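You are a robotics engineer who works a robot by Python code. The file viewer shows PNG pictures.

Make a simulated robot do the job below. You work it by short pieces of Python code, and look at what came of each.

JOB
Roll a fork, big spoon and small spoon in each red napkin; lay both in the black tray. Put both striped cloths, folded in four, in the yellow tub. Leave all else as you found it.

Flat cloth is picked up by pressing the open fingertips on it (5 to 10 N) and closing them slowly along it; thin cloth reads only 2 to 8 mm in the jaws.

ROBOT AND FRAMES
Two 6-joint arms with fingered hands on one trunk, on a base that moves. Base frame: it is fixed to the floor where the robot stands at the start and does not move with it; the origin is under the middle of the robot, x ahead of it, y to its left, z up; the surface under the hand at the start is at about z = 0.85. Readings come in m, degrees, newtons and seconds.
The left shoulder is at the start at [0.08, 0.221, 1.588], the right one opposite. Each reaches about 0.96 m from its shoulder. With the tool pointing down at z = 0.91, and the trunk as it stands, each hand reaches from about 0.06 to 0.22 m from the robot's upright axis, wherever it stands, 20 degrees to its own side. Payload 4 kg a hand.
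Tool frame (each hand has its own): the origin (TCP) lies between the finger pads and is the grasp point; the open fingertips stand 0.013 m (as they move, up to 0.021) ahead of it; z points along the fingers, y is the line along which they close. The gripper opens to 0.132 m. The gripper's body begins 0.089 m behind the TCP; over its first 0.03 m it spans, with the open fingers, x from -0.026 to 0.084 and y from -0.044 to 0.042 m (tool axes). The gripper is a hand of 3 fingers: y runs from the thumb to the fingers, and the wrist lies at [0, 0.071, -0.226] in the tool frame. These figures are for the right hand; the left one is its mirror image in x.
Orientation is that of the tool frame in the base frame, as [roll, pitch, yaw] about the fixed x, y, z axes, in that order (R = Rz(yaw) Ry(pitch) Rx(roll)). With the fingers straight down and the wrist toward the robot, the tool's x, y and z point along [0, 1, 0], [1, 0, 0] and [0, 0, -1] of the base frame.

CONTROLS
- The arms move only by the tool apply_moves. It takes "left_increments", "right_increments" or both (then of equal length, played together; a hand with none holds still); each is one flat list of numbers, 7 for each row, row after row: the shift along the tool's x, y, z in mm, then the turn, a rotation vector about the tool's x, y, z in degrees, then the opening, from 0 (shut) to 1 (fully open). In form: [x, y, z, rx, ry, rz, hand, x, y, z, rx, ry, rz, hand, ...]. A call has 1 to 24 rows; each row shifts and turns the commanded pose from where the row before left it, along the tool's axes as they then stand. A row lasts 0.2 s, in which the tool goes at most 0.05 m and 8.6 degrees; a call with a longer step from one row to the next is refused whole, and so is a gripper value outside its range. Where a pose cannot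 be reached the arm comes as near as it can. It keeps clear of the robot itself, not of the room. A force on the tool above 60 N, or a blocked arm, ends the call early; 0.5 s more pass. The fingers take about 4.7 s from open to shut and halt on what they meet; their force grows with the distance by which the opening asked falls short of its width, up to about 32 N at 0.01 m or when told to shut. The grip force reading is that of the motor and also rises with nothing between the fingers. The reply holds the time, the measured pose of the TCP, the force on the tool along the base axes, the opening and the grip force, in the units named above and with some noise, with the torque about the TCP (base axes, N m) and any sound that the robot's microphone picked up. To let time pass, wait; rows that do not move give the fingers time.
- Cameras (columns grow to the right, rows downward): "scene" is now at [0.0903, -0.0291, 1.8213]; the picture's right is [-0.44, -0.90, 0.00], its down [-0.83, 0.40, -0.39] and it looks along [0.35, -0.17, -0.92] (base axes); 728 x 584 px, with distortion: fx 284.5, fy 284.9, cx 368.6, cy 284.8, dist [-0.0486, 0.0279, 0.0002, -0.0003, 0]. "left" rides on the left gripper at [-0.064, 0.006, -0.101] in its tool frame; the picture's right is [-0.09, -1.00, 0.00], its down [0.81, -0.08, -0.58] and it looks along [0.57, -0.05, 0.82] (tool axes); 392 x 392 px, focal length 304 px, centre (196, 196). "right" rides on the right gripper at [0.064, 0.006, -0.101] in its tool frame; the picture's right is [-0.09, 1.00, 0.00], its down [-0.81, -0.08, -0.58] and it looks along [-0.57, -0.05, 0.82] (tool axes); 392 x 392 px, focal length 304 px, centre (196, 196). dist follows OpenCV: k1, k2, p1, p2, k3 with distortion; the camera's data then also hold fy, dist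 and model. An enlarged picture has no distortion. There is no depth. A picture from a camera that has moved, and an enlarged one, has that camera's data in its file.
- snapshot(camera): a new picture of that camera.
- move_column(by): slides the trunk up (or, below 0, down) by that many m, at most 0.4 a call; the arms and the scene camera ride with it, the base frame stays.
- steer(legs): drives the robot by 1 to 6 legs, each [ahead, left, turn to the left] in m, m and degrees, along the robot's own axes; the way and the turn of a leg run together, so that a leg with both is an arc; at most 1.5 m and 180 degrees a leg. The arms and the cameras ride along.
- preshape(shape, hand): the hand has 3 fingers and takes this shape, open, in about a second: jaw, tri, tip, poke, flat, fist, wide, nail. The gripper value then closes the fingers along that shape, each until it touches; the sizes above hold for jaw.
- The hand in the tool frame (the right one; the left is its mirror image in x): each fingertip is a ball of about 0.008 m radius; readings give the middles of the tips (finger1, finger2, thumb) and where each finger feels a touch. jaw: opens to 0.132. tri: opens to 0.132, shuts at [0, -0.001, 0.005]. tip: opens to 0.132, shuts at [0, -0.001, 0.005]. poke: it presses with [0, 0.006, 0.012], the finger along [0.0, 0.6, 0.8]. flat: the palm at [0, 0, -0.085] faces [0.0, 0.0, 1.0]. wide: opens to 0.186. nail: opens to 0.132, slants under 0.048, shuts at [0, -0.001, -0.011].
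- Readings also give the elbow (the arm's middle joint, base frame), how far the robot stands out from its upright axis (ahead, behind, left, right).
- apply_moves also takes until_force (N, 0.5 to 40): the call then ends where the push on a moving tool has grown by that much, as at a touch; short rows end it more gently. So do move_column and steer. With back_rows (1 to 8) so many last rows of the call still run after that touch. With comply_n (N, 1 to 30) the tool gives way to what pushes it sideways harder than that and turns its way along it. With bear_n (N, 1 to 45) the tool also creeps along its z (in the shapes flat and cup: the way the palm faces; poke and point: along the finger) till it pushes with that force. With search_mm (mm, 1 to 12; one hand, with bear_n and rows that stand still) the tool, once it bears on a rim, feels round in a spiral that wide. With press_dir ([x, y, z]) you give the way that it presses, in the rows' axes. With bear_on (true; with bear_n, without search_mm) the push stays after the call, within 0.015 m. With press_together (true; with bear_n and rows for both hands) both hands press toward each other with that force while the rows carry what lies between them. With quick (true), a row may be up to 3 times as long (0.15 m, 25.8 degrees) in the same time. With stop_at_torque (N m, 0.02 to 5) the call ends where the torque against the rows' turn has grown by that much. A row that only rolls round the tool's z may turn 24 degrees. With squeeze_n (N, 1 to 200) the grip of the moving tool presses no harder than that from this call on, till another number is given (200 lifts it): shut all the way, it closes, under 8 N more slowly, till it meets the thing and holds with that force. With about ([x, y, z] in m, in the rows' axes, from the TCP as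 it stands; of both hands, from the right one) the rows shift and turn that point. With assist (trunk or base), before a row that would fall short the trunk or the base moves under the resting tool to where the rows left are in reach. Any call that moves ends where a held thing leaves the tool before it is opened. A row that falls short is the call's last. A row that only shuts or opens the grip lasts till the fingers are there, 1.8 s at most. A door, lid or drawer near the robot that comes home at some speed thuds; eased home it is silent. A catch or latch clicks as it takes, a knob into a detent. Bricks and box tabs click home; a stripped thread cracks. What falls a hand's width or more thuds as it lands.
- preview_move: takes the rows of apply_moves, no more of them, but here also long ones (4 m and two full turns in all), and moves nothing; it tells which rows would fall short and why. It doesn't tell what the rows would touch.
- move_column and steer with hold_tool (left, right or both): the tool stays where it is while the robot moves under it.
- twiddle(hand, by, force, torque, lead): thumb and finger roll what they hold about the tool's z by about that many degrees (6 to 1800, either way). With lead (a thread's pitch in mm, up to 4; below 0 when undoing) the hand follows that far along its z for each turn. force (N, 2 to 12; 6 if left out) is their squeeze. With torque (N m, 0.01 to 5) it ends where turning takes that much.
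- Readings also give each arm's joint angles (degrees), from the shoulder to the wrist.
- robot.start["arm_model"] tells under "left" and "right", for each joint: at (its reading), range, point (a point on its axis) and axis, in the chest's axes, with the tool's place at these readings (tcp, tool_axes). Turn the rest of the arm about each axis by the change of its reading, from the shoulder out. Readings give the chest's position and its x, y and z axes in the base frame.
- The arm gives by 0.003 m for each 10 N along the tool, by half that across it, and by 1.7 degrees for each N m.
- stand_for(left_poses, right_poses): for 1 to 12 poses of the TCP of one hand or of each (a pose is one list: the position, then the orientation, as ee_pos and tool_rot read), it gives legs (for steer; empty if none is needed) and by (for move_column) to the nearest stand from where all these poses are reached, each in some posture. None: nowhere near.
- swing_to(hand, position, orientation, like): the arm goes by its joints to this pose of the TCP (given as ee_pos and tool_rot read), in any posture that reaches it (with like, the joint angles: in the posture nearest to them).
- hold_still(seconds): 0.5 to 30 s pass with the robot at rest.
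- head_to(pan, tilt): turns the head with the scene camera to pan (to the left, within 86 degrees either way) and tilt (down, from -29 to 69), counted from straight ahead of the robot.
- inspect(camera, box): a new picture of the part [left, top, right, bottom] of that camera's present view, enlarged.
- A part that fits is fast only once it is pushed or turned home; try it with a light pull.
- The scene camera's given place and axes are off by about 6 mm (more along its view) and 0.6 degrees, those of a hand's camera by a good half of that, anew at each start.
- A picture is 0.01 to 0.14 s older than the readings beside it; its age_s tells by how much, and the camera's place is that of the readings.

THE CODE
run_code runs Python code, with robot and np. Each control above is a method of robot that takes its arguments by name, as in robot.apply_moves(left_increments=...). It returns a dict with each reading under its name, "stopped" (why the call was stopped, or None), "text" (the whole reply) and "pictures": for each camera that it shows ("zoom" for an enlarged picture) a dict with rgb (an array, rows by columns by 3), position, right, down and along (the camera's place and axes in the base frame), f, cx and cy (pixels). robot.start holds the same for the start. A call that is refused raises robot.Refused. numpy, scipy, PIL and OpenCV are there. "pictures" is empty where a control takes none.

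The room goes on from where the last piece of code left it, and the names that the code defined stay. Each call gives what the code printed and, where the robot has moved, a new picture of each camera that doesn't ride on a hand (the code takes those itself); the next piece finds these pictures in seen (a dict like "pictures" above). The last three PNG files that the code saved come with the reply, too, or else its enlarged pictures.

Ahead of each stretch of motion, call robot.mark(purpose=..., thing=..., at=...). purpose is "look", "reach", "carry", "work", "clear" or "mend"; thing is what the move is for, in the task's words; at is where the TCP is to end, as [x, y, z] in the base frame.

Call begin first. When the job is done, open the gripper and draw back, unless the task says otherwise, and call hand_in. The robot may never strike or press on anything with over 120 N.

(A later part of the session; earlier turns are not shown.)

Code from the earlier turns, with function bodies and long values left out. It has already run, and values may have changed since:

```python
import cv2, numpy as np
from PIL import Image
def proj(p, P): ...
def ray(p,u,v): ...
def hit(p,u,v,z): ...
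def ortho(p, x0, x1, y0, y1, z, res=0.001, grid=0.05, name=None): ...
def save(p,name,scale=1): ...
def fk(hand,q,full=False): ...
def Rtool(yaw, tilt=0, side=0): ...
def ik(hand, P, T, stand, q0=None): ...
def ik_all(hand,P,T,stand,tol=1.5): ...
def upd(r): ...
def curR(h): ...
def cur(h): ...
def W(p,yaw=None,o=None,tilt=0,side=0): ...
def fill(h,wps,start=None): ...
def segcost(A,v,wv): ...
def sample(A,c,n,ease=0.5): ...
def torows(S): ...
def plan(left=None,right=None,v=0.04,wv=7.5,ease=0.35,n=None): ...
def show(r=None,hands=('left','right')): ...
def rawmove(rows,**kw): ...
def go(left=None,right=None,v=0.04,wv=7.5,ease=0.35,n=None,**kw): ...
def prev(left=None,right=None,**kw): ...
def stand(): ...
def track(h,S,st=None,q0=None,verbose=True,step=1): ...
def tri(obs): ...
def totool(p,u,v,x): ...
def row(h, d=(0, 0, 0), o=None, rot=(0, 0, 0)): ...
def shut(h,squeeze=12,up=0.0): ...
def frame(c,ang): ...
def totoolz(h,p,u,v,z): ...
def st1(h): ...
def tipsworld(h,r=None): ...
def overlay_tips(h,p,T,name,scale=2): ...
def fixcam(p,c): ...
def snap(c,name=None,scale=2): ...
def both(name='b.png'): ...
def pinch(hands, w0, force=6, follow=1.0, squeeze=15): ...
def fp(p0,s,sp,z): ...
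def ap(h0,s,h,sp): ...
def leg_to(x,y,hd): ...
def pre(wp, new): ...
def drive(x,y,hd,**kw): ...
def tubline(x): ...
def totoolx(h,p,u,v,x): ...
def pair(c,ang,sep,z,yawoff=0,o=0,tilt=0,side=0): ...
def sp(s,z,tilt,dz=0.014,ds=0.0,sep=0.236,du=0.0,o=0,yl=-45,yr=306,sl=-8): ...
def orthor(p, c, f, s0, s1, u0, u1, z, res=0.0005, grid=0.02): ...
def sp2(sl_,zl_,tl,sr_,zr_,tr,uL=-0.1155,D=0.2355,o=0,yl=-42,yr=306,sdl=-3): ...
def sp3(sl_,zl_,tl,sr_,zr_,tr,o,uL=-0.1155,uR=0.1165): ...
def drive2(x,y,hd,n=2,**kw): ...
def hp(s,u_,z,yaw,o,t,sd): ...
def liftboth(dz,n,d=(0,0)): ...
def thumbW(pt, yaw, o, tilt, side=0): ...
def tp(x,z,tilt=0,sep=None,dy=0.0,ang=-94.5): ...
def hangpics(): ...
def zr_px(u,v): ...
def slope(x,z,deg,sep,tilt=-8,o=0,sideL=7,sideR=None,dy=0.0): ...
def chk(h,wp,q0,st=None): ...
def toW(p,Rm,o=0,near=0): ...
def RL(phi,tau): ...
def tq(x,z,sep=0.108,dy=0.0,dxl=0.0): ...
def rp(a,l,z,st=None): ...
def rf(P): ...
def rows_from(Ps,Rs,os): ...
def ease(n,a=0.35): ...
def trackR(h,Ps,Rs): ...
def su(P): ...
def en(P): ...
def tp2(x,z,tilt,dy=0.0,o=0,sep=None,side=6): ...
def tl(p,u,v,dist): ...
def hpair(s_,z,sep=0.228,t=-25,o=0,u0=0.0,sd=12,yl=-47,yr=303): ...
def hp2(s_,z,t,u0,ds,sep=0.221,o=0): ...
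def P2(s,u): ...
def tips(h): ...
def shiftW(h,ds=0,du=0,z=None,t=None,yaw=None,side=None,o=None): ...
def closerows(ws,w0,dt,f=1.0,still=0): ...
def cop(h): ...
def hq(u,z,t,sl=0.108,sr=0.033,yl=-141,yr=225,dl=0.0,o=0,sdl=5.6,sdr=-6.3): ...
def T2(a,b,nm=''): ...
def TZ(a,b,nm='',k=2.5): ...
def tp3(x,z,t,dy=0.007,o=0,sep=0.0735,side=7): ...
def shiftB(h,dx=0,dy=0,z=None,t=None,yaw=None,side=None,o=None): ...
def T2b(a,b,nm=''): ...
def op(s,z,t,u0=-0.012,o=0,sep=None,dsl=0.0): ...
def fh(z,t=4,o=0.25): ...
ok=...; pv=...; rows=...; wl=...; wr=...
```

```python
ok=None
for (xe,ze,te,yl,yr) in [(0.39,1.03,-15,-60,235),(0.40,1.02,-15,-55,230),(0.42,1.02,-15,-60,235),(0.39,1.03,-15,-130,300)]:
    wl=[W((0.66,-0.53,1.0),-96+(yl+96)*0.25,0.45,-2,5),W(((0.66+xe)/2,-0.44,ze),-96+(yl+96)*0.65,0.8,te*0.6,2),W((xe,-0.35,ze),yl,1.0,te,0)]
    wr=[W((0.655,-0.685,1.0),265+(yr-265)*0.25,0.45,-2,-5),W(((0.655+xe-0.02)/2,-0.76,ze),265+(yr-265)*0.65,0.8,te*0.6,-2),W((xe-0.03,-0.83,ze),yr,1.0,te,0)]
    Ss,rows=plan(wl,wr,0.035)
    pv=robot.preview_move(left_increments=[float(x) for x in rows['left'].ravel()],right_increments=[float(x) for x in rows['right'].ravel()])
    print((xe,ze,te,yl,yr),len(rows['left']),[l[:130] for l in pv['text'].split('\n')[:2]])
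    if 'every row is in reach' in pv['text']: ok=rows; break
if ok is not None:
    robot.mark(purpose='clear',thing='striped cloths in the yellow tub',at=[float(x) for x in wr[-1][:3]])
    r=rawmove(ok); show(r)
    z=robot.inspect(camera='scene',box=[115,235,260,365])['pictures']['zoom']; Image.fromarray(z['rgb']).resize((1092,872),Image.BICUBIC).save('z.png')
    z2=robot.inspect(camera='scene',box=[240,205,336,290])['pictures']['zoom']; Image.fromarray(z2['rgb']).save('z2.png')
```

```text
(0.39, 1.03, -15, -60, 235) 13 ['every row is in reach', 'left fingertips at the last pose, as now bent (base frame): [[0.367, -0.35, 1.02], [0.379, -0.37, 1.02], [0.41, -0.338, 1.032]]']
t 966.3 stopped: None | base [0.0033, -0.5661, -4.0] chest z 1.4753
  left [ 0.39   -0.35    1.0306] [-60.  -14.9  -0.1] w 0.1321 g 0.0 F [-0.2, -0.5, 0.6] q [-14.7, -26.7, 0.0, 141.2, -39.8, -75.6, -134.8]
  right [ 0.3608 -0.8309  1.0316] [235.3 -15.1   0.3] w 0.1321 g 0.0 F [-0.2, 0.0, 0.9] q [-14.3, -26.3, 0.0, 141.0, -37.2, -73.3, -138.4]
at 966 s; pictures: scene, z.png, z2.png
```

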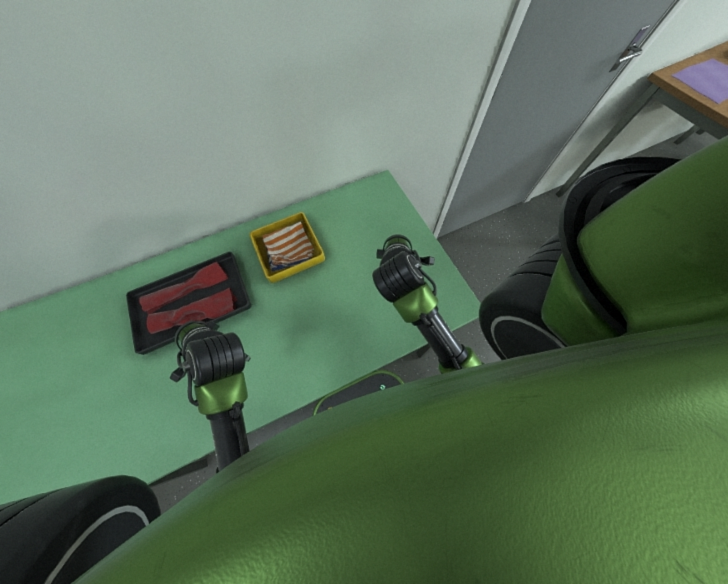

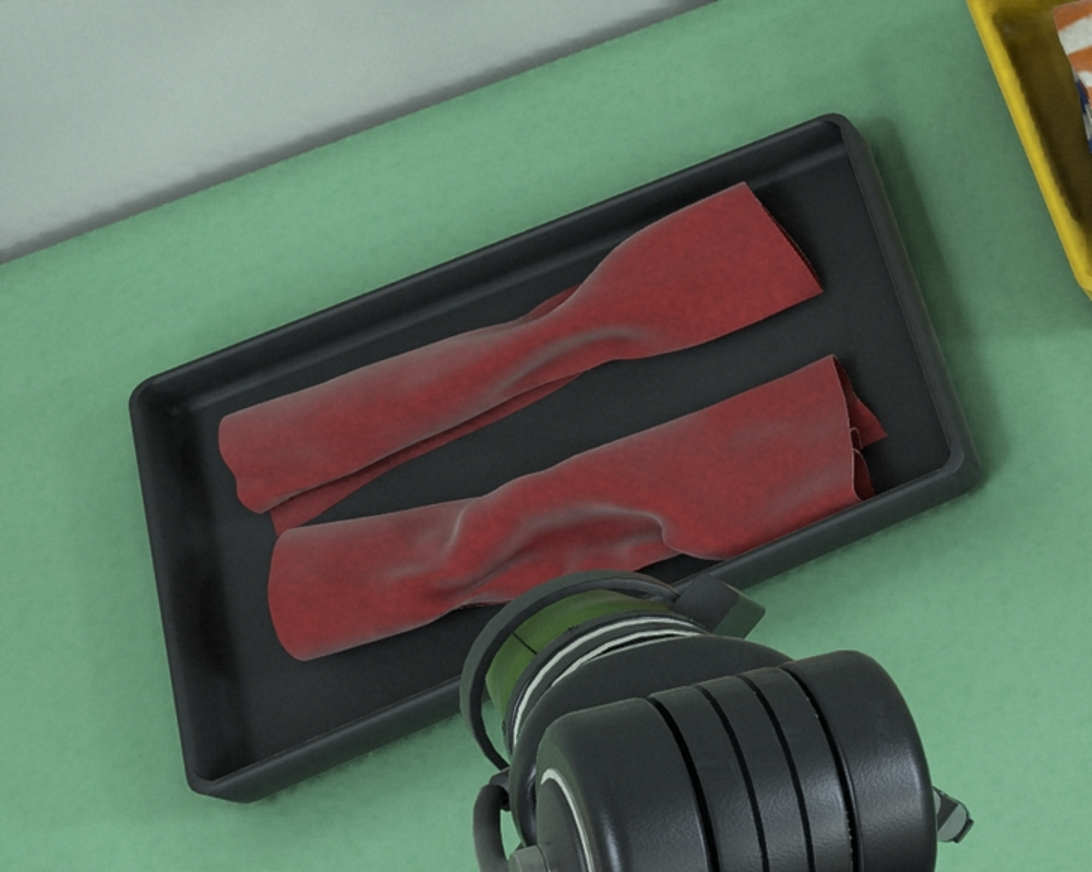

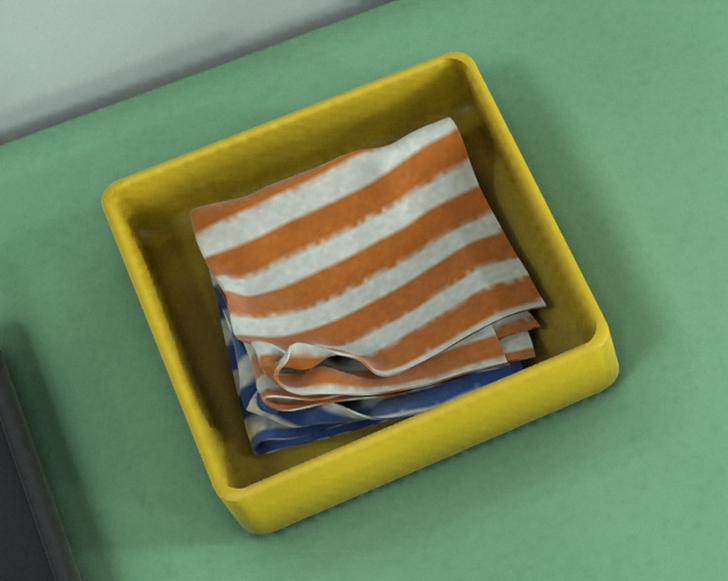

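```python
zt=fixcam(z2,'scene'); zy=fixcam(z,'scene')
P=np.array([hit(zt,u,v,0.895) for u,v in [(103,190),(466,48),(612,338),(228,503)]]); print('tub',np.round(P.mean(0),3),np.round(P[:,:2],3))
k=728/1092
P=np.array([hit(zy,u*k,v*k,0.88) for u,v in [(128,388),(845,110),(972,465),(192,797)]]); print('tray',np.round(P.mean(0),3),np.round(P[:,:2],3))
P=np.array([hit(zt,u,v,0.879) for u,v in [(190,210),(452,117),(546,305),(268,408)]]); print('orange sides',np.round(np.linalg.norm(P-np.roll(P,1,0),axis=1),3))
```

```text
tub [ 0.66  -0.614  0.895] [[ 0.762 -0.523]
 [ 0.75  -0.717]
 [ 0.558 -0.705]
 [ 0.569 -0.511]]
tray [ 0.643 -0.261  0.88 ] [[ 0.763 -0.095]
 [ 0.737 -0.441]
 [ 0.523 -0.428]
 [ 0.549 -0.079]]
orange sides [0.126 0.14  0.126 0.143]
at 966 s; pictures: none, as the robot has not moved
```

Request:
hand_in()

```text
Handed in.
```

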